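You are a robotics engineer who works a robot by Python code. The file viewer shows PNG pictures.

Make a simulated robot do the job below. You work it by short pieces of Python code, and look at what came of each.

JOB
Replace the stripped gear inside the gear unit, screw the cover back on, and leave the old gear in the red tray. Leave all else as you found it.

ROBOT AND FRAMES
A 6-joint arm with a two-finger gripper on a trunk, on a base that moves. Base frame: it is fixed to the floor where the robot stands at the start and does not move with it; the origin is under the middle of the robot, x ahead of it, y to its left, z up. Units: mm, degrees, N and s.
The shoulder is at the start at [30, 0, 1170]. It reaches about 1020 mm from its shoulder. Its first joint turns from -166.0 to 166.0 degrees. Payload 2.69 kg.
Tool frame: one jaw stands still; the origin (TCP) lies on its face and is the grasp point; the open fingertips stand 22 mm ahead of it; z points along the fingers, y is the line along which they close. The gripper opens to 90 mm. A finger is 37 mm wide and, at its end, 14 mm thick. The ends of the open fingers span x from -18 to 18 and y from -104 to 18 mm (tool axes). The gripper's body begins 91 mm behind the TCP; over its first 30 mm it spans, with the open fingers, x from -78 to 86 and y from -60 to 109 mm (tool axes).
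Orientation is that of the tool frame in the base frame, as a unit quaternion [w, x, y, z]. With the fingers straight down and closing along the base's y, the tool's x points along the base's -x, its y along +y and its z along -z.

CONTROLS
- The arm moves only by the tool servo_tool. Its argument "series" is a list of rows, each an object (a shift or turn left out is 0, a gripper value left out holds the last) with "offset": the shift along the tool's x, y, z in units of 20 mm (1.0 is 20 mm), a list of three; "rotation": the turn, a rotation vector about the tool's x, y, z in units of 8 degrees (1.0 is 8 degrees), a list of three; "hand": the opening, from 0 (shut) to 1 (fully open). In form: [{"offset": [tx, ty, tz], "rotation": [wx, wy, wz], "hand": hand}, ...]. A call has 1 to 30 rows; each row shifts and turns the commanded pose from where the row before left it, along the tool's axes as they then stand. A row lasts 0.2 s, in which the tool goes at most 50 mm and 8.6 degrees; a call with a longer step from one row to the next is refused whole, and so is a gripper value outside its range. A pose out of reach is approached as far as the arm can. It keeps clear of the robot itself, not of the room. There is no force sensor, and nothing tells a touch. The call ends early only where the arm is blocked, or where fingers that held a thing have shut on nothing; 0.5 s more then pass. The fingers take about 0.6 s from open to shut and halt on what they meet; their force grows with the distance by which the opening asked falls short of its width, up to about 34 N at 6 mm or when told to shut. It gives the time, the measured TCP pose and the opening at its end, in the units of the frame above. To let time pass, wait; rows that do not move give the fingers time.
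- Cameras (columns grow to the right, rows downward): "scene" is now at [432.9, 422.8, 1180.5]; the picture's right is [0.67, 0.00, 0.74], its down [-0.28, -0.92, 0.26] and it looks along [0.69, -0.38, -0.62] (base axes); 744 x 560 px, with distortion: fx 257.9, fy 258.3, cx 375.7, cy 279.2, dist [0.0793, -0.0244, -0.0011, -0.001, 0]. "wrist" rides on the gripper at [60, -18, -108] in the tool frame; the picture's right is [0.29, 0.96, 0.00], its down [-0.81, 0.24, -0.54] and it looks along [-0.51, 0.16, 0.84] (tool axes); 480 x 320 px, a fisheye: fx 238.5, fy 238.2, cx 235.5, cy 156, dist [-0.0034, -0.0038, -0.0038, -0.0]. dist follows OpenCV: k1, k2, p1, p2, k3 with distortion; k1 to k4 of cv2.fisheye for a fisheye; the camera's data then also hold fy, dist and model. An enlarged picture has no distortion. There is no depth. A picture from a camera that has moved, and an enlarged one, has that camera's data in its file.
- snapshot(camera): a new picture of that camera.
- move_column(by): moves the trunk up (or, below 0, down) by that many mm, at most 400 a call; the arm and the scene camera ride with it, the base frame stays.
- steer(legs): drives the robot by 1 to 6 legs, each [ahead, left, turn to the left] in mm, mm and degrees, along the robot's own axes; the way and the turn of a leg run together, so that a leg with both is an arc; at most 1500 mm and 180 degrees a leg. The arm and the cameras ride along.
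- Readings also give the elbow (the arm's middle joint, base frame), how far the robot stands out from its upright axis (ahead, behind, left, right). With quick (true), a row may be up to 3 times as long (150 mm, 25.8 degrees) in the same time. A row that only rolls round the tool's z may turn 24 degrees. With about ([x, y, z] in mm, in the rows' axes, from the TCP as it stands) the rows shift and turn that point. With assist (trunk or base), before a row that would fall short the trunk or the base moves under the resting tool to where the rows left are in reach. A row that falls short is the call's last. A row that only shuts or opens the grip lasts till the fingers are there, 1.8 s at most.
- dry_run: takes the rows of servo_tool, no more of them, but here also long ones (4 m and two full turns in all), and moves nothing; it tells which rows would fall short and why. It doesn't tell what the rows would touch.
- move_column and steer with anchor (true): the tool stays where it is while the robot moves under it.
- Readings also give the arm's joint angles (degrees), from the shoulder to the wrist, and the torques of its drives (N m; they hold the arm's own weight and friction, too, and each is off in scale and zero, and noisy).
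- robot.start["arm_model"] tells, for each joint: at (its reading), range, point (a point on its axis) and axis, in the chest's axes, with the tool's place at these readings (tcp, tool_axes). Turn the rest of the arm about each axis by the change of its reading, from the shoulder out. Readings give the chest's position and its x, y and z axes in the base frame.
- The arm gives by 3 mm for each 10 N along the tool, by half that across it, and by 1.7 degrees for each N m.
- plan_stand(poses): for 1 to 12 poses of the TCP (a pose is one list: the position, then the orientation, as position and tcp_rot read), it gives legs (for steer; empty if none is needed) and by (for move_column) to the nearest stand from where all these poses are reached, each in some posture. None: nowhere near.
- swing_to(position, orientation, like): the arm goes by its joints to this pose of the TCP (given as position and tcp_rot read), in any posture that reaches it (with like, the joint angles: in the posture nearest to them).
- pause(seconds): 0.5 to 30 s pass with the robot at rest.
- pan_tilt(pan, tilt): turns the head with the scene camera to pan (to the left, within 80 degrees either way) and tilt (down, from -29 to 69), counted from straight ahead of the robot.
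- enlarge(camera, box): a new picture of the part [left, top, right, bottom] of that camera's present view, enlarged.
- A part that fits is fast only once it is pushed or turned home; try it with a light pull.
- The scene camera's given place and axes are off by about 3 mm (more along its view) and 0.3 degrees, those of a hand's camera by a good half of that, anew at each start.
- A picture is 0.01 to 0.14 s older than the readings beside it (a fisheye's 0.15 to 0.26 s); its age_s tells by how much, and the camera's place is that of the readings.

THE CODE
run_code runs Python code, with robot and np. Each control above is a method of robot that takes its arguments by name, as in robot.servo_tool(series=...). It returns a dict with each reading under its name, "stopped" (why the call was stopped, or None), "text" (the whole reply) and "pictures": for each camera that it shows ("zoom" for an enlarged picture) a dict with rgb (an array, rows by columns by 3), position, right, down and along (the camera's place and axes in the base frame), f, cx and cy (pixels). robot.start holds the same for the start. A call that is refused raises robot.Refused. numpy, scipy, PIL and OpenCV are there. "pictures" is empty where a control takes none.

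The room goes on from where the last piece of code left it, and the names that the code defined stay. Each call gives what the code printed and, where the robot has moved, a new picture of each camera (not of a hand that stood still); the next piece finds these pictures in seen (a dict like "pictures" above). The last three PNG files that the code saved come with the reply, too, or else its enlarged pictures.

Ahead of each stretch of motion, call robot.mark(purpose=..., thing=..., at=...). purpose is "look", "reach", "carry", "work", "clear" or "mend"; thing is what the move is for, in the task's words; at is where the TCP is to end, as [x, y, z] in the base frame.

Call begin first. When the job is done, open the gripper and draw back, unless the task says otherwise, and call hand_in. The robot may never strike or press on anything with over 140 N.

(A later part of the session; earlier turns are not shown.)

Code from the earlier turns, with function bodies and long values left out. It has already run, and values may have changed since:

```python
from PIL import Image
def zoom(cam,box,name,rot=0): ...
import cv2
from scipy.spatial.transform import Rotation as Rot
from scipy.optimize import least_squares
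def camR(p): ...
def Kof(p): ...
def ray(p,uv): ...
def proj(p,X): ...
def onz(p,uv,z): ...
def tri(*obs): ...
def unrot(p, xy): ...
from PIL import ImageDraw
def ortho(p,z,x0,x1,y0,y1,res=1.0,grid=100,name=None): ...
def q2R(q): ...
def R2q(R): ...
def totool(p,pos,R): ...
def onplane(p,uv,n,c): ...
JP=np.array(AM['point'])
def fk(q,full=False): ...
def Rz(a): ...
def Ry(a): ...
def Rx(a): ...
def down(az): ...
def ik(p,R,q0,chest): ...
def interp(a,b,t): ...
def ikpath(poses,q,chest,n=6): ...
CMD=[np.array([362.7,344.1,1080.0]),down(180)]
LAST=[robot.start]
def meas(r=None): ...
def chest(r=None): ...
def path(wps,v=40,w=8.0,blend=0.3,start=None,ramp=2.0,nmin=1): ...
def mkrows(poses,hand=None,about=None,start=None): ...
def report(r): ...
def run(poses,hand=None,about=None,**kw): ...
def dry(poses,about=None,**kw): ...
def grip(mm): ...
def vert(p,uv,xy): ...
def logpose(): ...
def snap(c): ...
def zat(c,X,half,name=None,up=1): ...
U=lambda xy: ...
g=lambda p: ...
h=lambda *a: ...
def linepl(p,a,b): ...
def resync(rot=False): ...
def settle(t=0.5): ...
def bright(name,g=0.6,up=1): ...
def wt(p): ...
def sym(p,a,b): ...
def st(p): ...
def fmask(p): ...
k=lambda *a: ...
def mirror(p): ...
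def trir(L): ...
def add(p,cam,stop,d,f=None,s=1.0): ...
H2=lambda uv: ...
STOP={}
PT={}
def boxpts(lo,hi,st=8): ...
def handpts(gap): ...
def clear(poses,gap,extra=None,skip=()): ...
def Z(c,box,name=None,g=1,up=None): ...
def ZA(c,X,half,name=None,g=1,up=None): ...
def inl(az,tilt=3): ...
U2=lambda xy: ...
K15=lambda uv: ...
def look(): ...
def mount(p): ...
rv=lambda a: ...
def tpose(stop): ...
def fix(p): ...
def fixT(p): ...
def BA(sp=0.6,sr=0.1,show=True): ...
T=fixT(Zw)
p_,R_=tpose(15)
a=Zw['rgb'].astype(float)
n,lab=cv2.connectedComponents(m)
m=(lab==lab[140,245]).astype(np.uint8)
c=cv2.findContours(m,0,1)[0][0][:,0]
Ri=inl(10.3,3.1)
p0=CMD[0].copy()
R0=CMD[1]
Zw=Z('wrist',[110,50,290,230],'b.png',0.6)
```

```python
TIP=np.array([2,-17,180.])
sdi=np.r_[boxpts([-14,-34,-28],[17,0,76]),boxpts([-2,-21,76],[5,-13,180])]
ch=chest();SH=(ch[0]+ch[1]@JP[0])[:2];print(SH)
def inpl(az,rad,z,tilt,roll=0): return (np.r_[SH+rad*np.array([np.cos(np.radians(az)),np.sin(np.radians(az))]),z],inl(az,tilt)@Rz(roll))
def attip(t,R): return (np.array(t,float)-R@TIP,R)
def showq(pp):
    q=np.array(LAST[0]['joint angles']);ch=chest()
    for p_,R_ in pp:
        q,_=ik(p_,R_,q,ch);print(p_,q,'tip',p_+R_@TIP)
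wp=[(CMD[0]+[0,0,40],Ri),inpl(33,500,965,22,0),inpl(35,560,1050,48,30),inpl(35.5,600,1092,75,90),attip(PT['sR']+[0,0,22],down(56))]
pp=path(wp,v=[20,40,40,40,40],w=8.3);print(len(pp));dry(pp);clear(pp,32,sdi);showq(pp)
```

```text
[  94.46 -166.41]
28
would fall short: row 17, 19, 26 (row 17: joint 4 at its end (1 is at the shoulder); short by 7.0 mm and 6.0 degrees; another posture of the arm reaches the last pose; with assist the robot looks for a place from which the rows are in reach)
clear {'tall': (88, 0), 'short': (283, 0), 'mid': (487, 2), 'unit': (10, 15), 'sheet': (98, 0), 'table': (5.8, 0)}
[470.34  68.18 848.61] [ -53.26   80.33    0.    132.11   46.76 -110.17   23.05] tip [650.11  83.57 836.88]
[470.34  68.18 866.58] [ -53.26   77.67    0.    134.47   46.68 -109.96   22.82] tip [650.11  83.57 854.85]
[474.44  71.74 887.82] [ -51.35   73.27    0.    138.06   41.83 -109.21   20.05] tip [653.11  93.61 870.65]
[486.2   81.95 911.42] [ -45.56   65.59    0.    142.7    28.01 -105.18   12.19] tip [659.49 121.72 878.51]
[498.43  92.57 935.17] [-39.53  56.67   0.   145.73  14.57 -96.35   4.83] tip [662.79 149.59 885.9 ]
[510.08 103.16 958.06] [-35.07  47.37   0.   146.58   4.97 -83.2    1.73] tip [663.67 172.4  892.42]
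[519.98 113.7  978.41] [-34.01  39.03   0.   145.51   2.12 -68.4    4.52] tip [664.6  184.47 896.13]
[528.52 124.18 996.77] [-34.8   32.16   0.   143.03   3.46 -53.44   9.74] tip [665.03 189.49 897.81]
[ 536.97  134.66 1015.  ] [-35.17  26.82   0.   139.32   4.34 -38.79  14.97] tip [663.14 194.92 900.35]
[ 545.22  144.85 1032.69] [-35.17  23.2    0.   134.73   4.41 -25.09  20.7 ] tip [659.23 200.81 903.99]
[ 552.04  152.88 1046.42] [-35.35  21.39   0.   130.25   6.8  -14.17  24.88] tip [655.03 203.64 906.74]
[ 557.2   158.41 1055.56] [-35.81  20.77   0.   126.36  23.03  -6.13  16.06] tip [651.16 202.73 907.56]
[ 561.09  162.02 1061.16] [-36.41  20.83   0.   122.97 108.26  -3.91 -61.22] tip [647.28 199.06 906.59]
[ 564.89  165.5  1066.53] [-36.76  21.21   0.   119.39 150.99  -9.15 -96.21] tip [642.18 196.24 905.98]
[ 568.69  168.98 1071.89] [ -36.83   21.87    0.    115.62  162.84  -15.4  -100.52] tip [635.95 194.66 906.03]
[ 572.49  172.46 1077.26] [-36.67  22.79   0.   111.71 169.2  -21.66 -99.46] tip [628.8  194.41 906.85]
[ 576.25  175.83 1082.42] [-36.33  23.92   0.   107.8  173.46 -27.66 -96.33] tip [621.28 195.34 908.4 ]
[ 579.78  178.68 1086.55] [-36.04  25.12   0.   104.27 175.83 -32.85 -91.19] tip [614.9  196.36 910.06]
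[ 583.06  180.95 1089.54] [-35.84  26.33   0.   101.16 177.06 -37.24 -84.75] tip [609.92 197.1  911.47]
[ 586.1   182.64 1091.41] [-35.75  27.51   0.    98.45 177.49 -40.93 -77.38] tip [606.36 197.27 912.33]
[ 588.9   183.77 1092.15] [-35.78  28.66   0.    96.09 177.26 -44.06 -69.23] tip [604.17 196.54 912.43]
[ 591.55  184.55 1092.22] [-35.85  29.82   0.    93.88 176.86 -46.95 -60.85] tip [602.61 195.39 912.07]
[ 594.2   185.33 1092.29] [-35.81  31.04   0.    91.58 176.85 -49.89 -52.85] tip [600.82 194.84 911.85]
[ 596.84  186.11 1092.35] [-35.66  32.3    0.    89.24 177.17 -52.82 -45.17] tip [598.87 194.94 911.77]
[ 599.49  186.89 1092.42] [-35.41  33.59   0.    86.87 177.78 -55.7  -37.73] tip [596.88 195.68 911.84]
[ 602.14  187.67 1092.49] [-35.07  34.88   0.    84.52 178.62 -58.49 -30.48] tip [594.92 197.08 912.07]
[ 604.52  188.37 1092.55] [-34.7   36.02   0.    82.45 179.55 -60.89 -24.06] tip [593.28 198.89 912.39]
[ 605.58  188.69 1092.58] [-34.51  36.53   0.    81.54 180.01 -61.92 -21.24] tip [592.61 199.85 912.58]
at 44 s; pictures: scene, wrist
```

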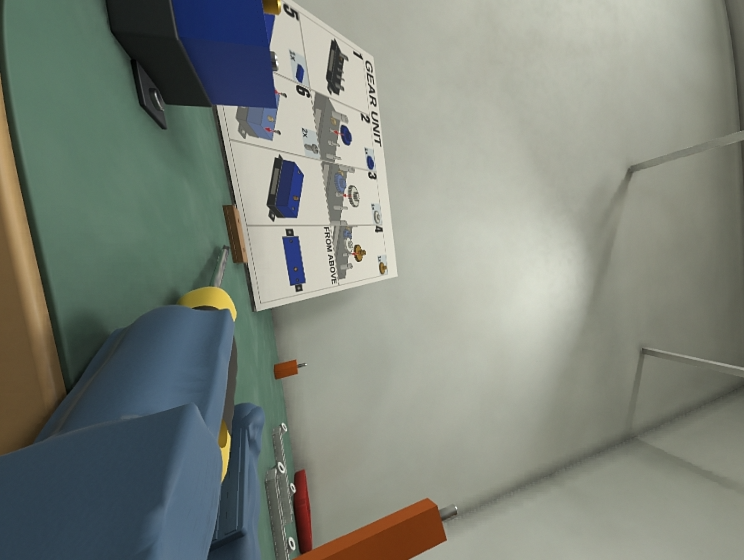

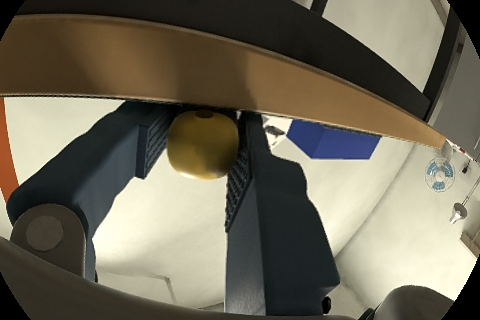

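```python
from scipy.interpolate import PchipInterpolator
def fkw(q):
    cp,cR=chest();a,b=fk(q);u,_,vt=np.linalg.svd(cR@b);return cp+cR@a,u@vt
def resample(dense,v=40,w=8.2,ramp=2.0):
    ds=[max(np.linalg.norm(b[0]-a[0])/v,np.degrees(Rot.from_matrix(a[1].T@b[1]).magnitude())/w,1e-6) for a,b in zip(dense[:-1],dense[1:])]
    C=np.r_[0,np.cumsum(ds)];N=int(np.ceil(C[-1]))
    while True:
        k_=np.arange(N)+0.5;sp=np.minimum(1,np.minimum(k_,N-k_)/ramp+0.15)
        if sp.sum()>=C[-1]:break
        N+=1
    out=[]
    for s in np.cumsum(sp)/sp.sum()*C[-1]:
        i=min(np.searchsorted(C,s)-1,len(ds)-1);out.append(interp(dense[i],dense[i+1],(s-C[i])/ds[i]))
    return out
def jpath(mids,goal,qg,**kw):
    q0=ik(*CMD,LAST[0]['joint angles'],chest())[0];q1=ik(*goal,qg,chest())[0]
    Q=np.array([q0]+list(mids)+[q1]);s=np.r_[0,np.cumsum(np.linalg.norm(np.diff(Q,axis=0)*[2,2,0,2,1,1,0.5],axis=1))]
    f=PchipInterpolator(s,Q);return resample([fkw(f(t)) for t in np.linspace(0,s[-1],200)],**kw)
q1=ik(CMD[0]+[0,0,40],Ri,LAST[0]['joint angles'],chest())[0]
goal=attip(PT['sR']+[0,0,20],down(56))
pp=jpath([q1,[-34,43,0,143.5,2,-74,15],[-34,23,0,127.5,0,-8,70]],goal,[-34,36,0,81,0,62,158])
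print(len(pp));dry(pp);clear(pp,32,sdi);showq(pp)
```

```text
27
every row is in reach
clear {'tall': (88, 0), 'short': (283, 0), 'mid': (486, 0), 'unit': (-10, 17), 'sheet': (100, 0), 'table': (13.2, 0)}
[469.55  67.11 856.14] [ -53.26   79.25    0.    133.31   46.75 -110.13   22.93] tip [649.31  82.46 844.1 ]
[472.98  71.33 890.07] [ -53.14   73.97    0.    136.87   46.25 -109.4    22.32] tip [652.77  87.05 879.06]
[491.67  85.63 920.54] [ -50.02   66.43    0.    139.45   39.02 -105.45   20.65] tip [669.98 108.77 901.47]
[511.13  98.81 936.91] [-44.73  59.48   0.   141.32  27.05 -98.78  18.62] tip [684.26 137.25 901.7 ]
[523.65 109.6  949.77] [-39.47  53.31   0.   142.55  15.11 -90.85  16.79] tip [688.07 165.46 899.37]
[529.7  117.86 964.15] [-34.91  46.6    0.   143.36   4.49 -80.37  15.29] tip [682.19 189.05 898.03]
[533.33 126.02 980.24] [-34.    38.87   0.   142.83   1.43 -65.58  17.6 ] tip [675.01 198.77 894.65]
[539.43 132.81 990.69] [-34.    34.53   0.   141.03   0.95 -55.2   24.46] tip [673.45 203.48 892.01]
[544.73 137.99 999.94] [-34.    31.32   0.   139.08   0.65 -46.45  31.73] tip [671.42 206.36 890.54]
[ 549.03  141.96 1008.7 ] [-34.    28.72   0.   137.04   0.42 -38.44  39.11] tip [668.25 207.79 889.76]
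[ 552.33  144.87 1016.89] [-34.    26.59   0.   134.93   0.26 -30.87  46.49] tip [663.75 207.89 889.19]
[ 554.62  146.83 1024.12] [-34.    24.89   0.   132.76   0.13 -23.61  53.83] tip [657.8  206.73 888.25]
[ 555.91  147.91 1029.67] [-34.    23.66   0.   130.51   0.05 -16.6   61.07] tip [650.27 204.27 886.09]
[ 556.21  148.17 1032.27] [-34.    23.04   0.   128.16   0.01  -9.81  68.12] tip [640.9  200.39 881.29]
[ 556.    148.05 1032.13] [-34.    23.01   0.   125.64   0.04  -3.18  74.97] tip [630.17 195.54 874.22]
[ 556.65  148.63 1034.44] [-34.01  23.08   0.   122.84  -0.01   3.41  82.02] tip [620.56 191.67 870.86]
[ 558.24  149.96 1039.16] [-34.04  23.25   0.   119.79  -0.01   9.92  89.16] tip [612.33 188.91 871.08]
[ 560.71  151.99 1045.8 ] [-34.07  23.56   0.   116.48  -0.    16.32  96.4 ] tip [605.49 187.21 874.2 ]
[ 564.    154.68 1053.81] [-34.1   24.06   0.   112.94  -0.    22.58 103.75] tip [600.04 186.51 879.51]
[ 568.01  157.95 1062.56] [-34.15  24.78   0.   109.18   0.    28.67 111.17] tip [595.89 186.7  886.24]
[ 572.67  161.76 1071.39] [-34.2   25.77   0.   105.22   0.    34.55 118.66] tip [592.97 187.64 893.59]
[ 577.92  166.05 1079.6 ] [-34.25  27.05   0.   101.08   0.    40.22 126.19] tip [591.14 189.23 900.76]
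[ 583.71  170.77 1086.46] [-34.31  28.66   0.    96.78   0.01  45.65 133.76] tip [590.3  191.31 906.94]
[ 589.95  175.88 1091.26] [-34.37  30.63   0.    92.33   0.01  50.82 141.34] tip [590.32 193.75 911.33]
[ 596.59  181.31 1093.28] [-34.43  32.98   0.    87.76   0.01  55.73 148.92] tip [591.02 196.4  913.18]
[ 602.8   186.4  1092.11] [-34.49  35.45   0.    83.55   0.02  59.9  155.75] tip [592.08 198.81 912.05]
[ 605.6   188.7  1090.58] [-34.52  36.65   0.    81.66   0.02  61.68 158.78] tip [592.62 199.86 910.58]
at 44 s; pictures: scene, wrist
```

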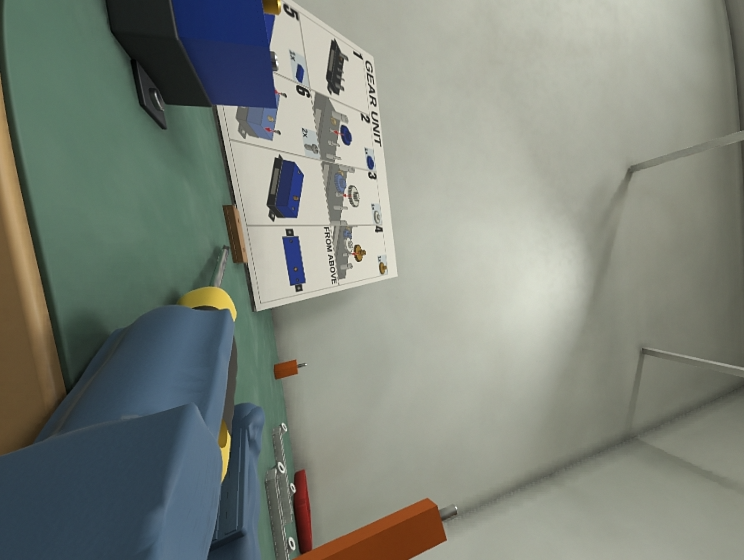

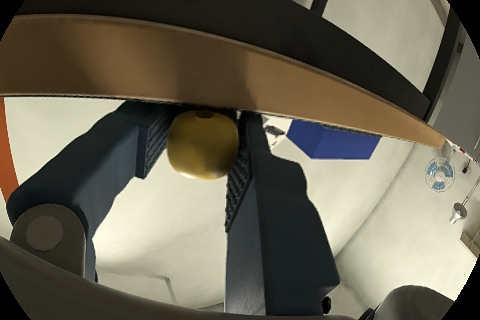

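```python
import io,contextlib
_clear=clear
def clear(*a,**k_):
    b=io.StringIO()
    with contextlib.redirect_stdout(b): _clear(*a,**k_)
    print(b.getvalue().strip());return {n:v[0] for n,v in eval(b.getvalue()[6:]).items()}
MIDS=[[-34,39,0,143,2,-71,15],[-34,19,0,128,0,-14,60],[-34.2,21,0,106,0,28,108]]
pp=jpath([q1]+MIDS,goal,[-34,36,0,81,0,62,158],v=30)
print(len(pp));r=dry(pp);c=clear(pp,32,sdi);print(np.array([p_+R_@TIP for p_,R_ in pp])[:,2])
if c['unit']>=10 and 'every row' in r['text']:
    robot.mark(purpose="carry",thing="screwdriver, to the right cover screw",at=list(goal[0]))
    run(pp);settle()
    S,W=look()
    p_,R_=meas();X=p_+R_@TIP-[0,0,8]
    Zs=ZA('scene',X,40,'a.png');Zw=ZA('wrist',X,32,'b.png')
```

```text
28
every row is in reach
clear {'tall': (88, 1), 'short': (283, 0), 'mid': (487, 1), 'unit': (16, 27), 'sheet': (99, 0), 'table': (9.5, 0)}
[840.41 866.7  893.58 908.82 914.75 918.94 924.96 932.92 942.94 951.44 957.73 960.59 958.21 948.2  939.39 935.65 935.96 939.4  945.16 952.4  958.7  959.66
 956.11 949.08 939.4  927.75 916.04 910.58]
t 49.9 stopped None pos [ 606.   189.3 1090. ] dpos [ 0.4   0.6  -0.58] drot [ 0.15 -0.05  0.21] gap 32.2
  q [-34.6, 36.0, 0.0, 82.6, 0.2, 61.2, 158.6] tau [0.27, -26.79, -0.35, -11.84, 0.15, 0.04, -0.35] chest [68.9, -166.0, 1169.2]
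t 50.4 stopped None pos [ 606.2  190.  1088.9] dpos [ 0.6   1.3  -1.68] drot [-0.05 -0.15  0.21] gap 32.2
  q [-34.8, 36.0, 0.0, 82.6, -0.1, 61.1, 158.9] tau [1.46, -26.26, -1.28, -11.66, 0.21, -0.04, -0.45] chest [68.8, -165.9, 1169.1]
stop 18
at 50 s; pictures: scene, wrist, a.png, b.png
```

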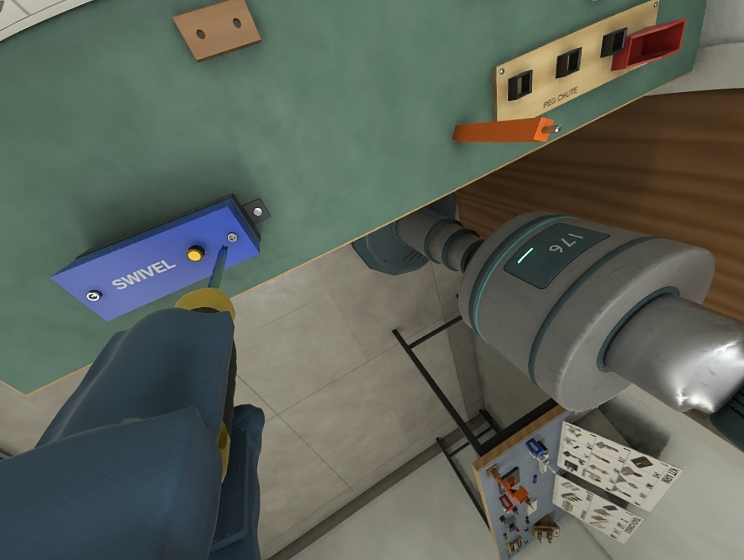

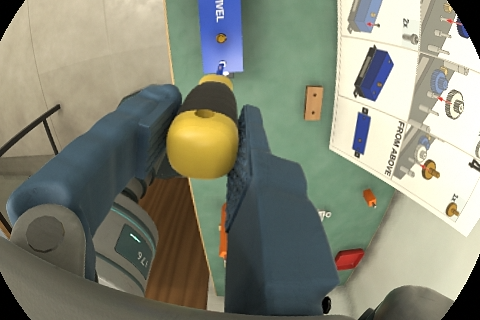

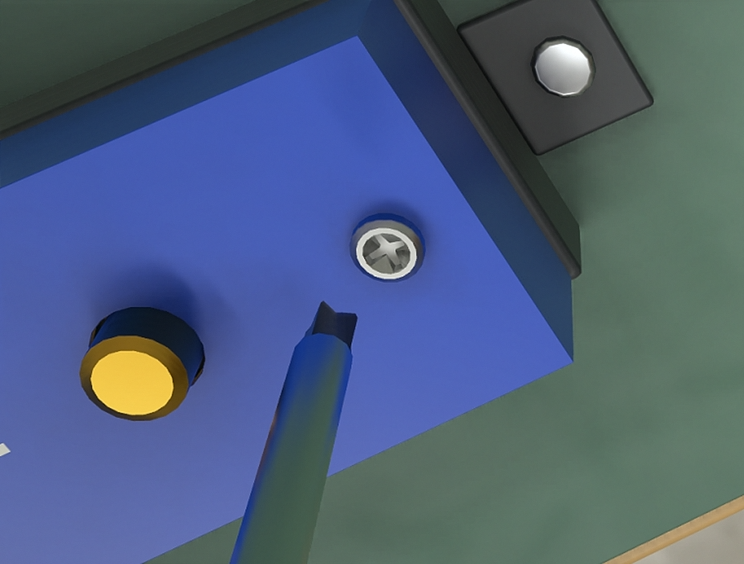

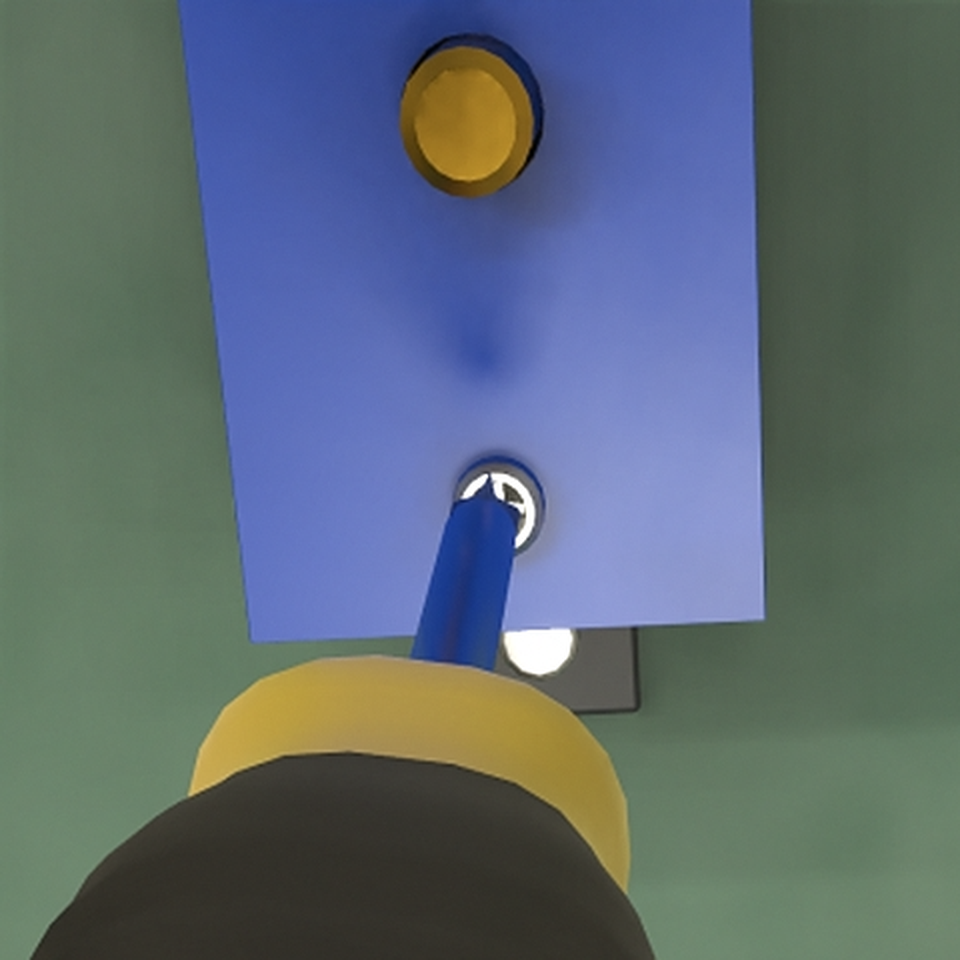

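```python
add(Zs,'scene',18,dict(sR=(386,253),brass=(132,382.5),cFR=(358,37),cNR=(574,361)))
add(Zw,'wrist',18,dict(sR=(497,514),brass=(465,124),cFR=(764,619),cNR=(251,641)),H2)
add(S,'scene',18,dict(sL=(94,296),hL=(201,34),hR=(237,23),bs1=(501,71)),s=0.7)
BA(sp=0.9,show=False);print(STOP[18],PT['sR'],PT['sL'])
def midplane(T,l,r):
    a=linepl(T,*l);b=linepl(T,*r);n=a+b;return n/np.linalg.norm(n),np.arccos(a@b)
def shaft(Zs,ls,rs,Zw,lw,rw):
    Ts,Tw=fixT(Zs),fixT(Zw);ns,as_=midplane(Ts,ls,rs);nw,aw=midplane(Tw,H2(lw),H2(rw))
    f=lambda z:np.linalg.solve([ns,nw,[0,0,1]],[ns@Ts['position'],nw@Tw['position'],z])
    d=f(180)-f(0);d/=np.linalg.norm(d)
    print('dia',2*np.sin(as_/2)*np.linalg.norm(np.cross(f(0)-Ts['position'],d)),2*np.sin(aw/2)*np.linalg.norm(np.cross(f(0)-Tw['position'],d)))
    print([f(z) for z in(0,100,165,180)]);return f
f=shaft(Zs,[(294,350),(231,563)],[(352,358),(307,563)],Zw,[(454,503),(412,657)],[(518,520),(495,668)])
Ts,Tw=fixT(Zs),fixT(Zw)
print('ring',tri((Ts,(323,361)),(Tw,H2((485,520)))),'wing +y',tri((Ts,(323,301)),(Tw,H2((525,517)))))
print('screw',tri((Ts,(386,253)),(Tw,H2((497,514)))))
def big(p,c,hw,name,s=8,g=0.8):
    x,y=int(c[0]),int(c[1]);im=Image.fromarray(p['rgb']).crop((x-hw,y-hw,x+hw,y+hw)).resize((2*hw*s,2*hw*s),Image.BICUBIC).point(lambda v:int(255*(v/255)**g));im.save(name)
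s_=PT['sR'];ortho(fix(Zs),s_[2],s_[0]-14,s_[0]+8,s_[1]-8,s_[1]+14,0.025,grid=5,name='a.png')
Zh=Z('wrist',[110,50,290,230],'b.png',0.8)
```

```text
cost 44.2 n 165 {'c': array([[ 0.48,  0.86,  3.43,  0.02, -0.15, -0.12],
       [-0.32, -0.47,  2.84, -0.11, -0.06,  0.03]]), 'w': array([-0.74, -1.45,  1.44, -0.01,  0.05, -0.04])}
[(0, 'wrist', 'cNL', 2.9)]
[-0.06  0.22  1.06 -0.02  0.02 -0.02] [592.76 199.54 890.44] [623.17 315.92 890.21]
dia 5.978760997652315 7.28362403533099
[array([  3.29, -16.2 ,   0.  ]), array([  4.43, -17.15, 100.  ]), array([  5.17, -17.77, 165.  ]), array([  5.34, -17.91, 180.  ])]
ring (array([  5.7 , -18.12, 164.42]), array([0.53, 0.53])) wing +y (array([  5.3 , -14.42, 174.77]), array([0.05, 0.05]))
screw (array([  0.22, -16.77, 199.17]), array([0.06, 0.06]))
at 50 s; pictures: a.png, b.png
```

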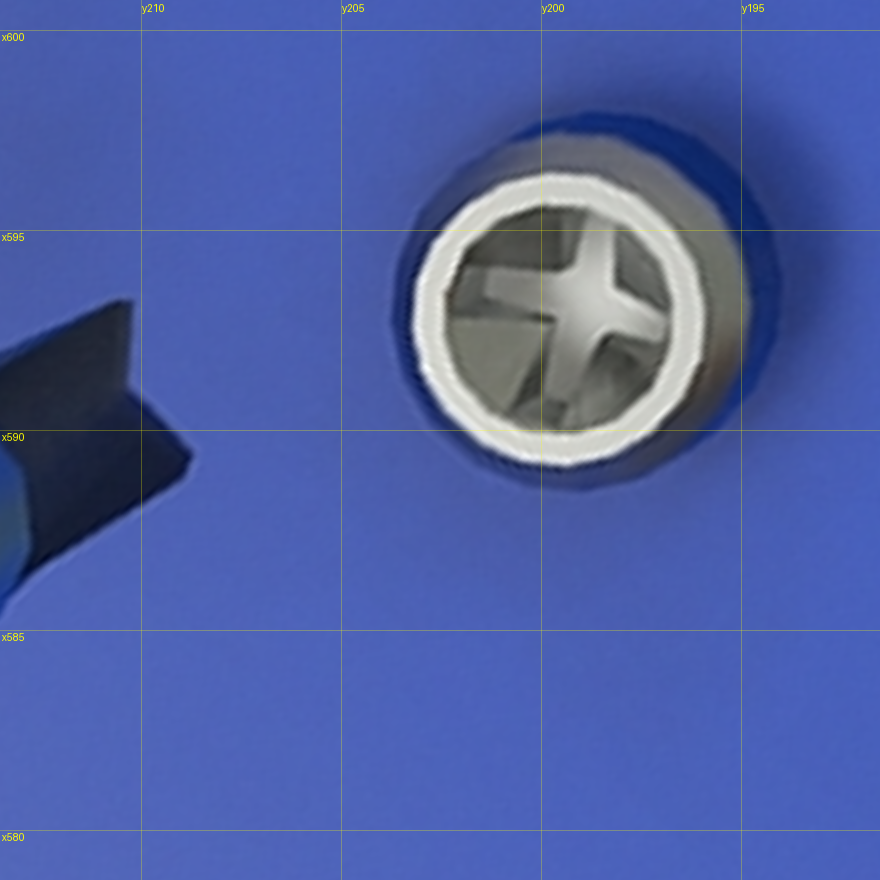

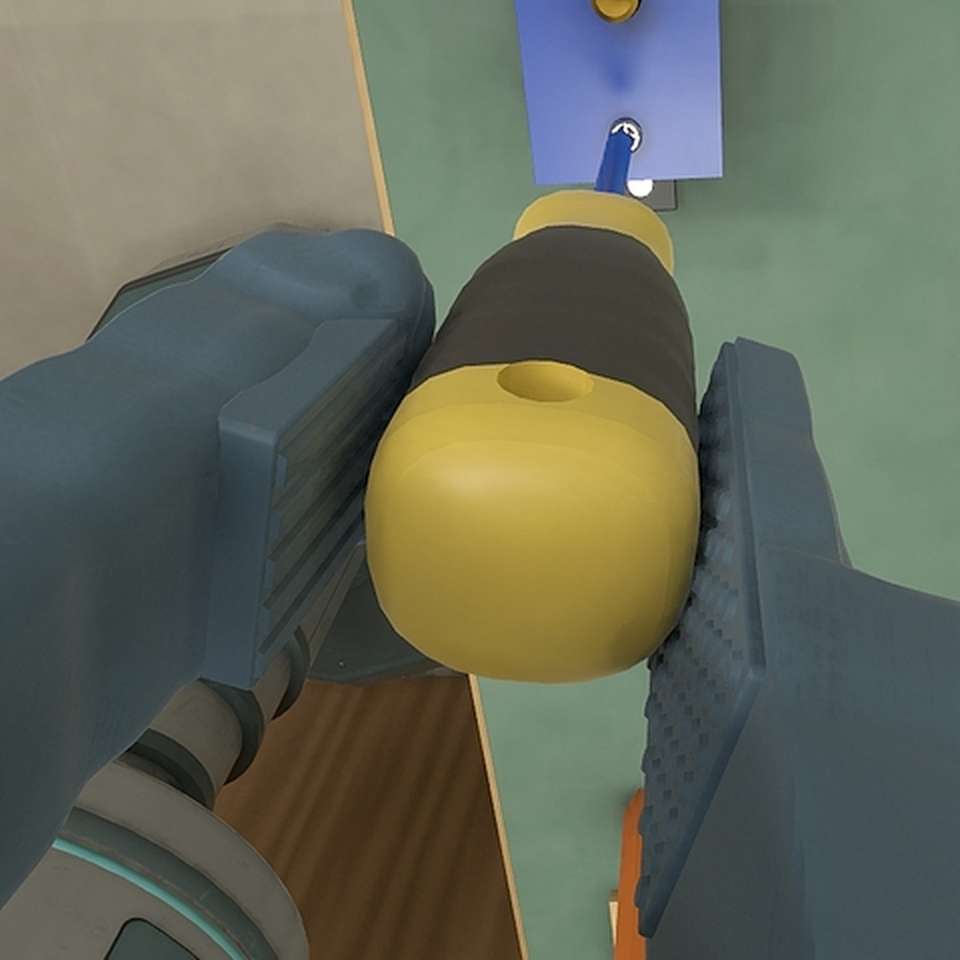

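```python
TIP=np.array([5.4,-17.8,178.5])
def tipnow(): p,R=meas();return p+R@TIP
def tipcmd(): return CMD[0]+CMD[1]@TIP
def azof(R): return np.degrees(np.arctan2(R[1,0],R[0,0]))%360
def view(X=None,hs=24,hw=16,g=0.8):
    global S,W,Zs,Zw
    S,W=look()
    X=tipnow() if X is None else X
    Zs=ZA('scene',X,hs);Zw=ZA('wrist',X,hw)
    im=Image.new('RGB',(744+480,564));im.paste(Image.fromarray(Zs['rgb']),(0,0));im.paste(Image.fromarray(Zw['rgb']),(744,0))
    im=im.point(lambda v:int(255*(v/255)**g));d=ImageDraw.Draw(im)
    for p,ox in((Zs,0),(Zw,744)):
        T=fixT(p)
        for P,col in[(TIP,'red'),(TIP+[0,3.3,-3.7],'lime'),(TIP+[3.3,0,-3.7],'lime'),(TIP+[-3.3,0,-3.7],'lime')]:
            u,v=proj(T,P);d.ellipse([u+ox-1.5,v-1.5,u+ox+1.5,v+1.5],fill=col)
    im.save('a.png');print('tip read',tipnow(),'cmd',tipcmd(),'az',round(azof(meas()[1]),1))
def rel(us,uw):
    X,e=tri((fixT(Zs),us),(fixT(Zw),np.array(uw)-[744,0]));d=meas()[1]@(X-TIP);print('target - tip (base axes)',d,e,'abs',tipnow()+d);return d
robot.mark(purpose="work",thing="right cover screw: unscrew",at=list(attip(PT['sR'],down(75.5))[0]))
run(path([attip(PT['sR']+[-0.5,-0.7,4],down(75.5))],v=10,w=7));settle()
view()
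```

```text
t 51.6 stopped None pos [ 609.6  190.5 1069.9] dpos [ 1.46  1.34 -3.04] drot [-0.02 -0.16 -0.04] gap 32.2
  q [-34.6, 37.5, 0.0, 83.0, 0.0, 59.2, 139.3] tau [0.94, -25.95, -0.13, -12.44, 0.23, 0.14, -0.38] chest [68.7, -166.0, 1169.1]
t 52.1 stopped None pos [ 609.6  190.7 1069.8] dpos [ 1.46  1.54 -3.14] drot [-0.02 -0.16 -0.04] gap 32.2
  q [-34.6, 37.6, 0.0, 83.0, 0.0, 59.3, 139.4] tau [0.95, -26.46, -0.46, -11.73, 0.12, 0.11, -0.39] chest [68.8, -165.9, 1169.1]
stop 19
tip read [594.23 200.33 891.25] cmd [592.26 198.84 894.44] az 75.5
at 52 s; pictures: scene, wrist, a.png
```

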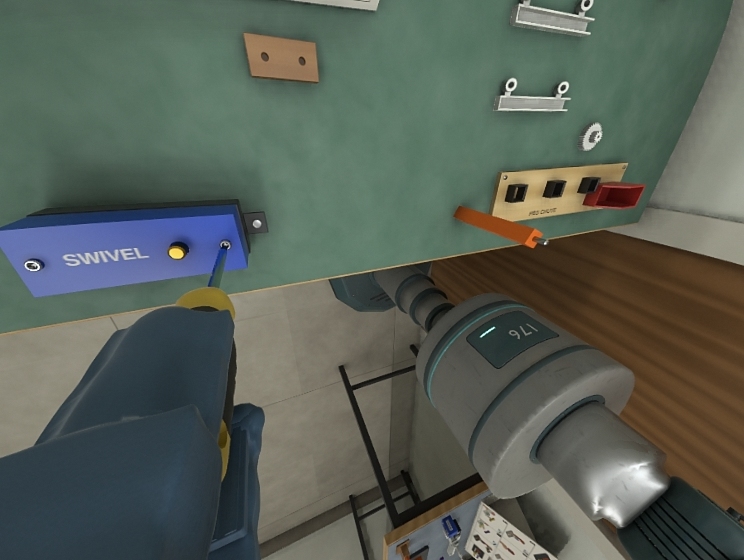

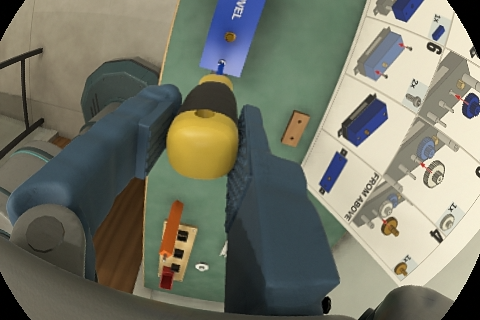

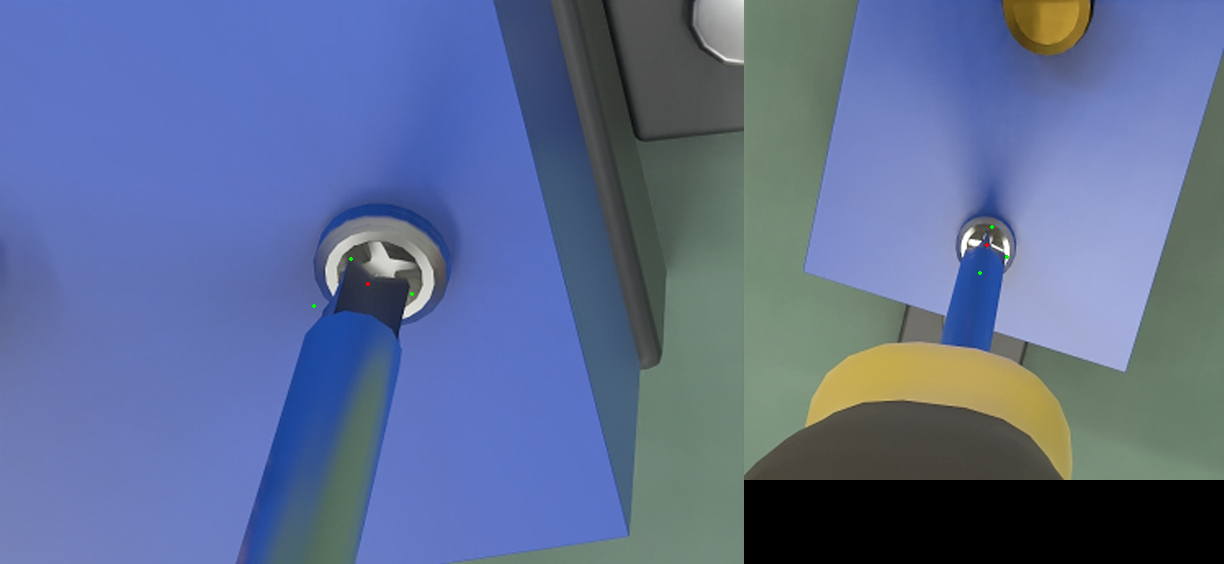

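```python
Ts,Tw=fixT(Zs),fixT(Zw)
wing=lambda x,k_:np.array([x[0]+x[3]*np.cos(np.radians(x[4]+90*k_)),x[1]+x[3]*np.sin(np.radians(x[4]+90*k_)),x[2]])
s_=least_squares(lambda x:np.r_[proj(Ts,wing(x,1))-(351,259),proj(Ts,wing(x,2))-(408,280),proj(Tw,wing(x,0))-(244,234),proj(Tw,wing(x,1))-(262,256),(x[2]-175)],[5,-17.8,175,3,0]);print(s_.x,s_.fun)
f=shaft(Zs,[(303,335),(237,563)],[(400,348),(355,563)],Zw,[(2*215,2*262),(2*199,2*344)],[(2*259,2*265),(2*247,2*352)])
rel((380,270),(986,250))
```

```text
[  4.88 -17.4  175.16   2.79 -12.64] [ 0.11  0.33  0.18 -0.05  0.38  0.1   0.43 -0.45  0.16]
dia 6.031766143448795 4.232385784284249
[array([  2.03, -14.57,   0.  ]), array([  4.11, -16.66, 100.  ]), array([  5.46, -18.02, 165.  ]), array([  5.77, -18.33, 180.  ])]
target - tip (base axes) [-0.05 -0.89 -1.89] [0.21 0.21] abs [594.17 199.44 889.36]
at 52 s; pictures: none, as the robot has not moved
```

```python
TIP=np.array([5.1,-17.6,178.5])
t0=tipcmd()+[-0.2,-0.6,0]
run(path([attip(t0,down(63)),attip(t0+[0,0,-9],down(63))],v=4,w=7));settle()
view()
```

```text
t 53.6 stopped None pos [ 606.4  186.  1065.9] dpos [0.85 0.63 1.96] drot [0.   0.   0.25] gap 32.2
  q [-34.4, 37.5, 0.0, 84.0, 0.0, 58.5, 151.5] tau [0.26, -19.91, -0.79, -8.33, 0.16, 0.07, -0.42] chest [68.7, -165.9, 1168.9]
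t 54.1 stopped None pos [ 606.5  186.2 1065.9] dpos [0.95 0.83 1.96] drot [-0.16  0.04  0.25] gap 32.2
  q [-34.5, 37.5, 0.0, 83.8, 0.0, 58.6, 151.5] tau [0.36, -19.71, -0.28, -8.21, 0.09, 0.05, -0.38] chest [68.6, -166.0, 1168.8]
stop 20
tip read [592.96 198.19 887.38] cmd [592.18 197.9  885.44] az 63.2
at 54 s; pictures: scene, wrist, a.png
```

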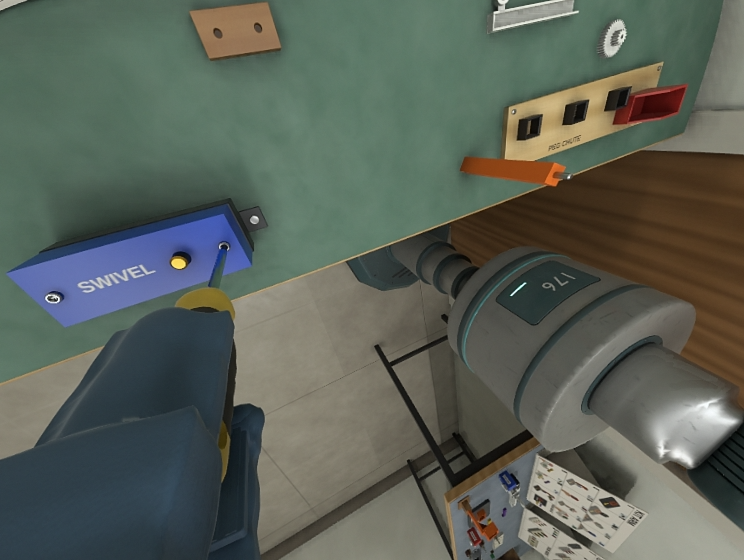

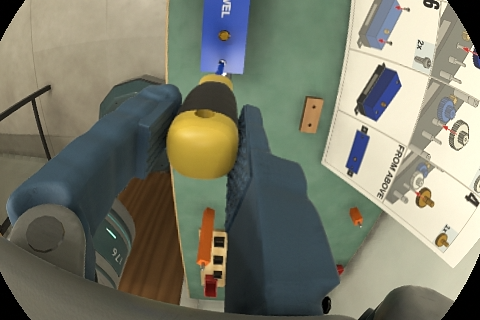

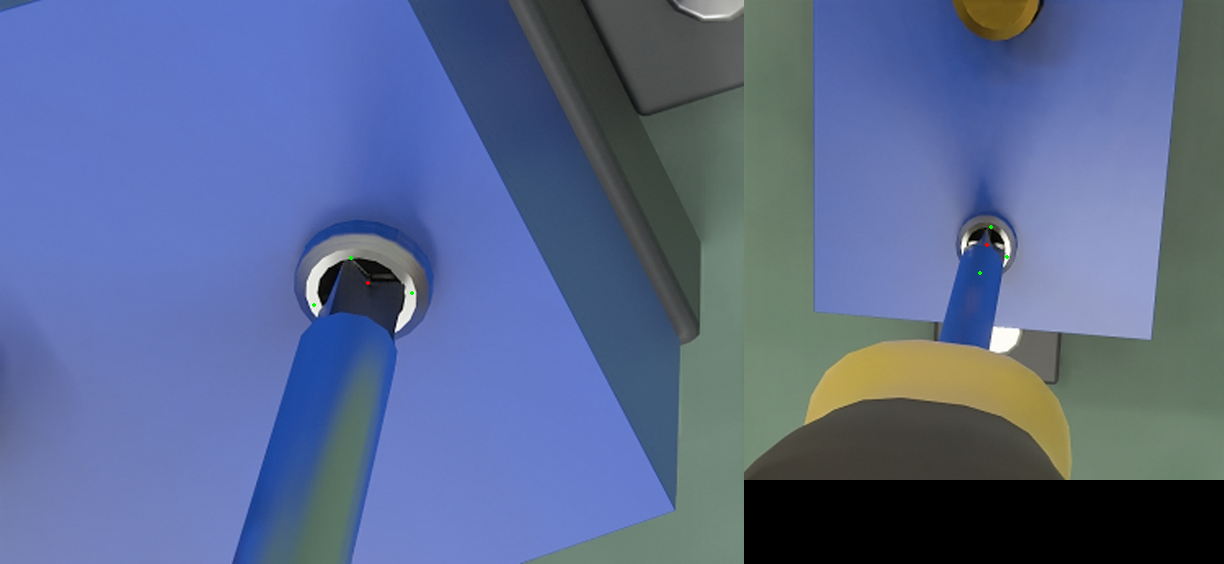

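```python
_mk=mkrows
def mkrows(*a,**k_):
    rows=_mk(*a,**k_)
    for r in rows:
        for n in('offset','rotation'): r[n]=[0.0 if abs(x)<1e-7 else x for x in r[n]]
    return rows
def turnposes(deg,dz=0,w=15,start=None,ramp=1.5):
    p,R=start or CMD;t=p+R@TIP;N=int(np.ceil(abs(deg)/w))
    while True:
        k_=np.arange(N)+0.5;sp=np.minimum(1,np.minimum(k_,N-k_)/ramp+0.15)
        if sp.sum()*w>=abs(deg):break
        N+=1
    return [attip(t+[0,0,dz*s],R@Rz(-deg*s)) for s in np.cumsum(sp)/sp.sum()]
a=attip(tipcmd()+[0,0,-1.5],CMD[1])
run([a]+turnposes(90,w=12,start=a),about=TIP);settle()
view()
```

```text
Traceback (most recent call last):
  File "code64", line 16, in <module>
    run([a]+turnposes(90,w=12,start=a),about=TIP);settle()
    ~~~^^^^^^^^^^^^^^^^^^^^^^^^^^^^^^^^^^^^^^^^^^
  File "code12", line 47, in run
    r=robot.servo_tool(series=rows[i:i+30],**kw)
Refused: row 3 steps farther than a row can; nothing moved
at 54 s; pictures: scene, wrist
```

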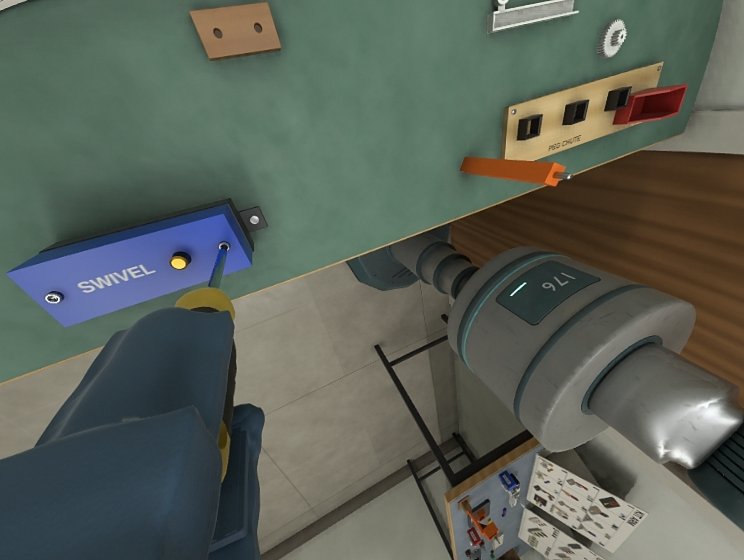

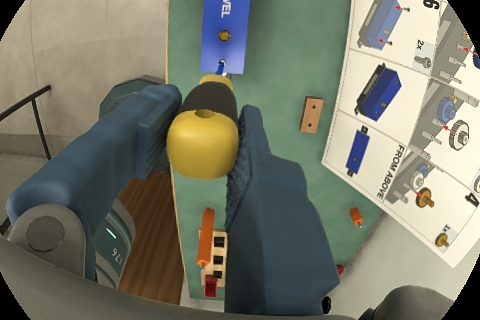

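```python
run([a]+turnposes(90,w=8.5,start=a),about=TIP);settle()
view()
```

```text
t 57.2 stopped None pos [ 607.5  212.9 1066.4] dpos [2.78 1.63 3.96] drot [-0.03  0.36  0.04] gap 32.2
  q [-36.3, 39.8, 0.0, 79.7, 0.1, 60.7, 63.5] tau [2.01, -19.16, -0.74, -7.65, 0.04, -0.09, -0.51] chest [68.6, -165.8, 1168.8]
t 57.7 stopped None pos [ 607.4  212.9 1066.4] dpos [2.68 1.63 3.96] drot [-0.17  0.28 -0.07] gap 32.2
  q [-36.3, 39.8, 0.0, 79.7, 0.1, 60.7, 63.6] tau [1.67, -19.74, -0.49, -7.32, -0.03, -0.05, -0.38] chest [68.5, -165.7, 1168.8]
stop 21
tip read [593.99 199.02 888.  ] cmd [592.18 197.9  883.94] az 152.9
at 58 s; pictures: scene, wrist, a.png
```

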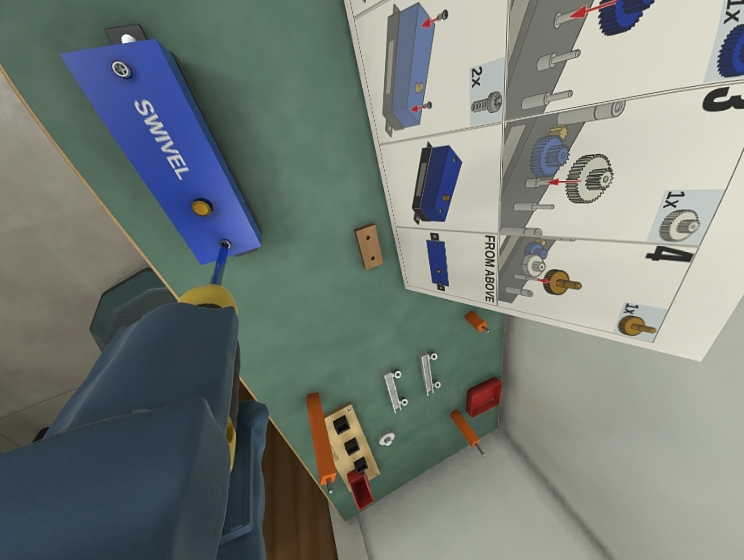

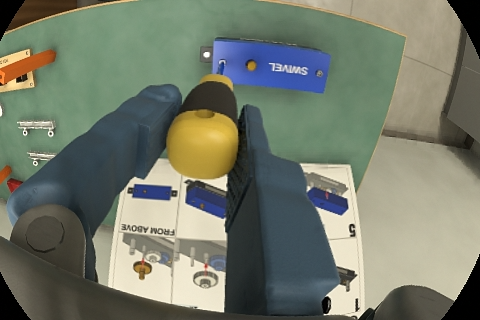

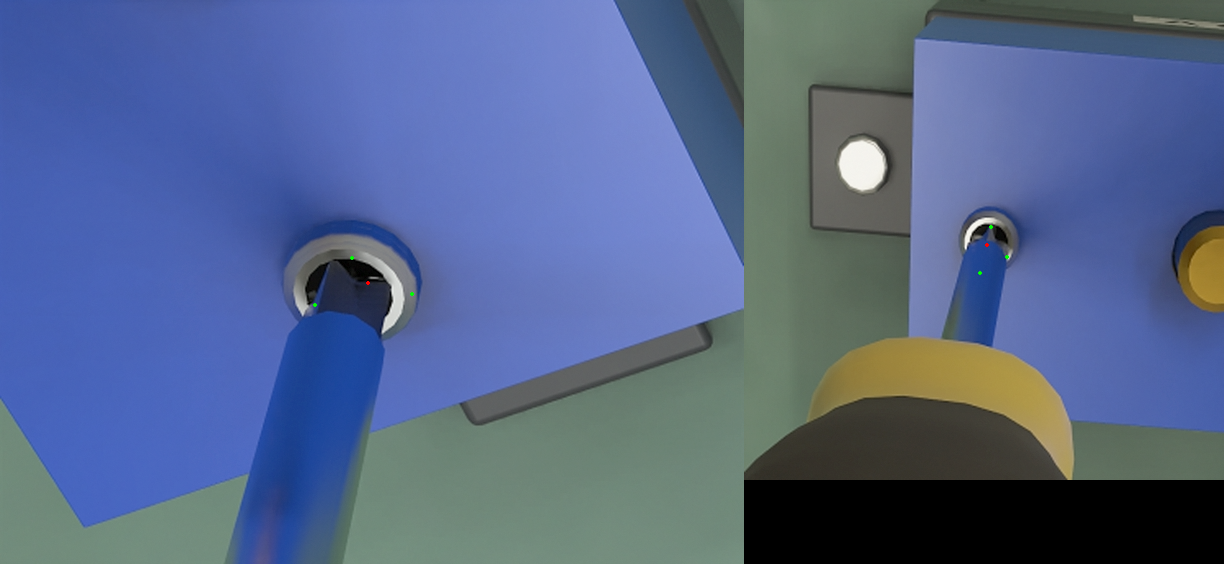

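```python
rel((349,291),(989,242))
Zh2=Z('wrist',[110,50,290,230],'b.png',0.8)
def fitwing(a,b,c,d):
    Ts,Tw=fixT(Zs),fixT(Zw);o=np.array([744,0])
    s_=least_squares(lambda x:np.r_[proj(Ts,wing(x,1))-a,proj(Ts,wing(x,2))-b,proj(Tw,wing(x,0))-c+o,proj(Tw,wing(x,1))-d+o,(x[2]-175)*2],[5,-17.8,175,3,0]);print(s_.x,s_.fun)
fitwing((335,260),(391,282),(990,229),(1008,252))
print(proj(fixT(S),PT['T_a']));Zf=Z('scene',[90,280,330,462],'c.png',0.5,1.5)
for n in('T_a','T_n','T_b'): print(n,proj(fixT(Zf),PT[n])*1.5+.25)
```

```text
target - tip (base axes) [-0.78  0.68  2.18] [0.06 0.06] abs [593.21 199.7  890.19]
[  5.58 -16.96 174.46   2.74 -12.33] [ 0.64  0.92  0.55 -0.36  1.34 -0.04  0.97 -1.81 -1.08]
[232.87 306.48]
T_a [640.79 124.63]
T_n [509.46 543.  ]
T_b [152.65 215.16]
at 58 s; pictures: b.png, c.png
```

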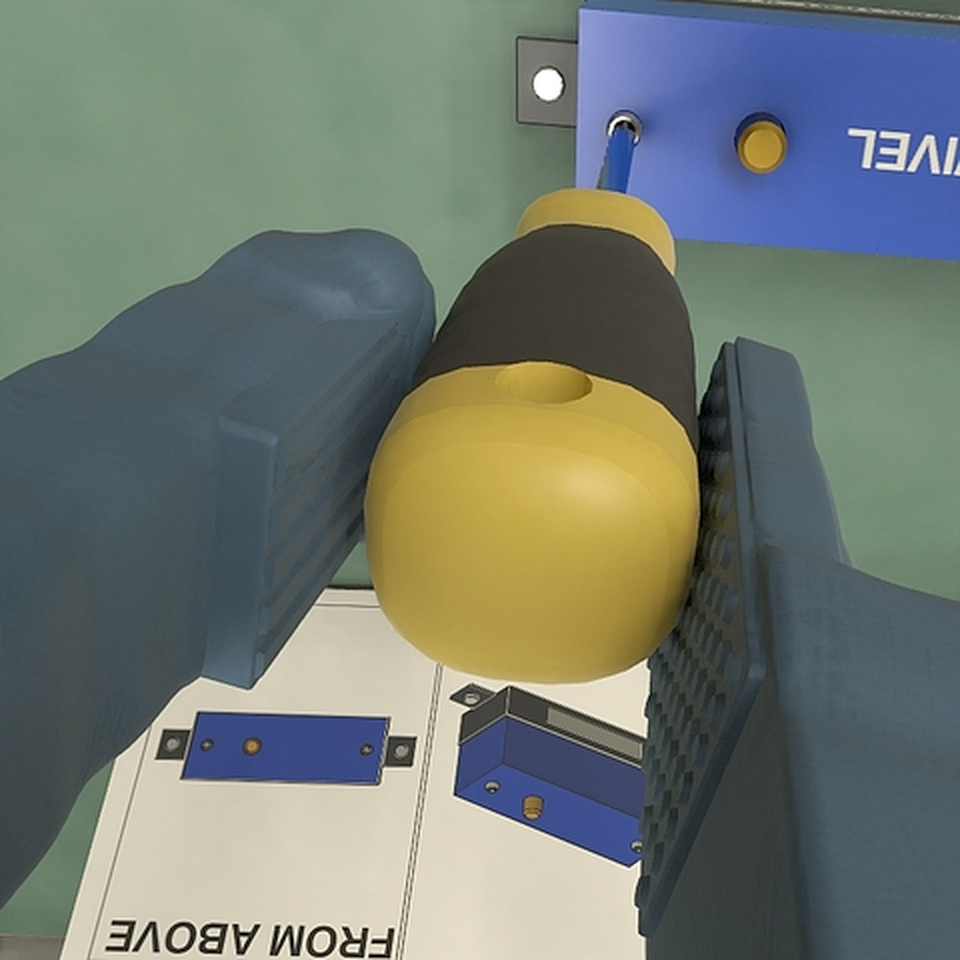

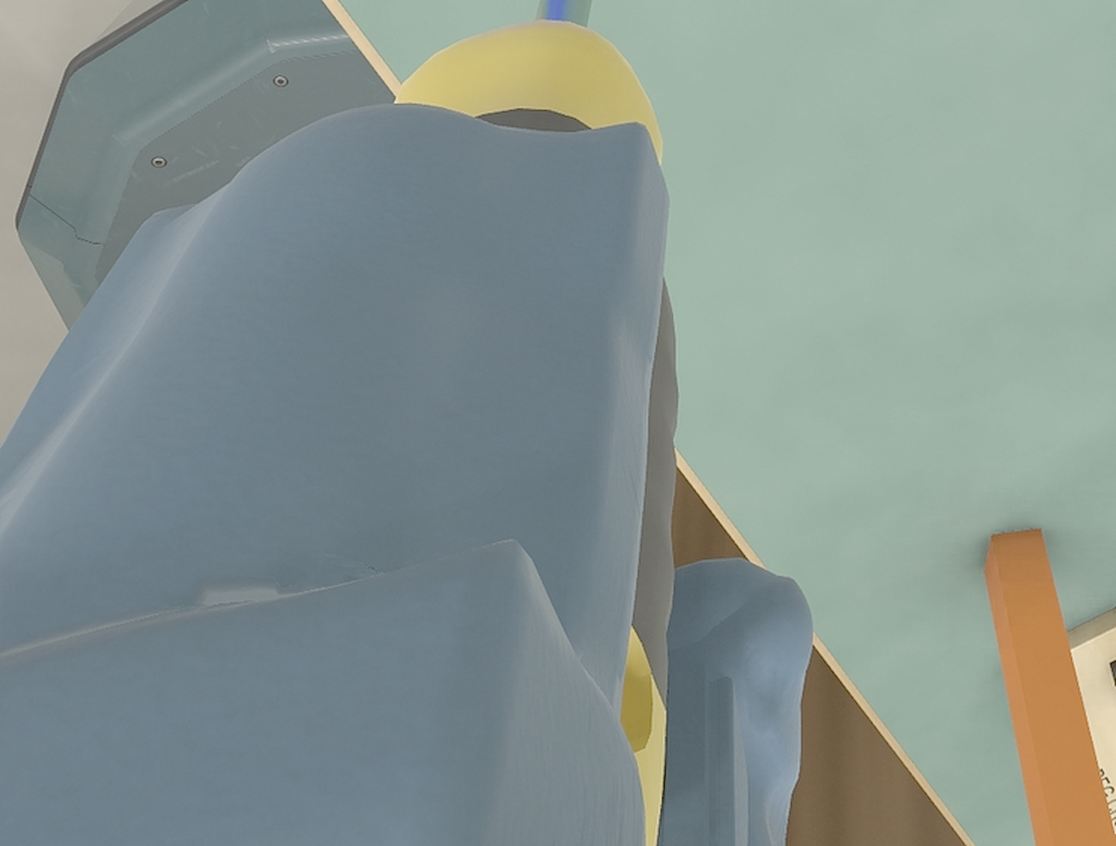

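```python
TIP=np.array([5.5,-17.2,178.3])
run(turnposes(225,dz=0.8,w=8.5),about=TIP);settle()
view()
```

```text
t 63.9 stopped None pos [ 594.5  182.4 1068. ] dpos [2.41 2.02 4.76] drot [-0.05  0.34 -0.05] gap 32.2
  q [-34.8, 36.0, 0.0, 86.5, 0.1, 57.6, -163.0] tau [1.79, -18.47, -0.63, -7.56, 0.06, -0.73, -0.38] chest [67.2, -165.9, 1169.6]
t 64.4 stopped None pos [ 594.7  182.4 1068. ] dpos [2.61 2.02 4.76] drot [-0.05  0.34 -0.05] gap 32.2
  q [-34.8, 36.0, 0.0, 86.5, 0.1, 57.6, -163.1] tau [1.39, -17.88, -0.39, -8.18, -0.02, -0.58, -0.37] chest [67.2, -165.9, 1169.6]
stop 22
tip read [593.58 200.29 889.69] cmd [592.01 198.44 884.94] az 17.9
at 64 s; pictures: scene, wrist, a.png
```

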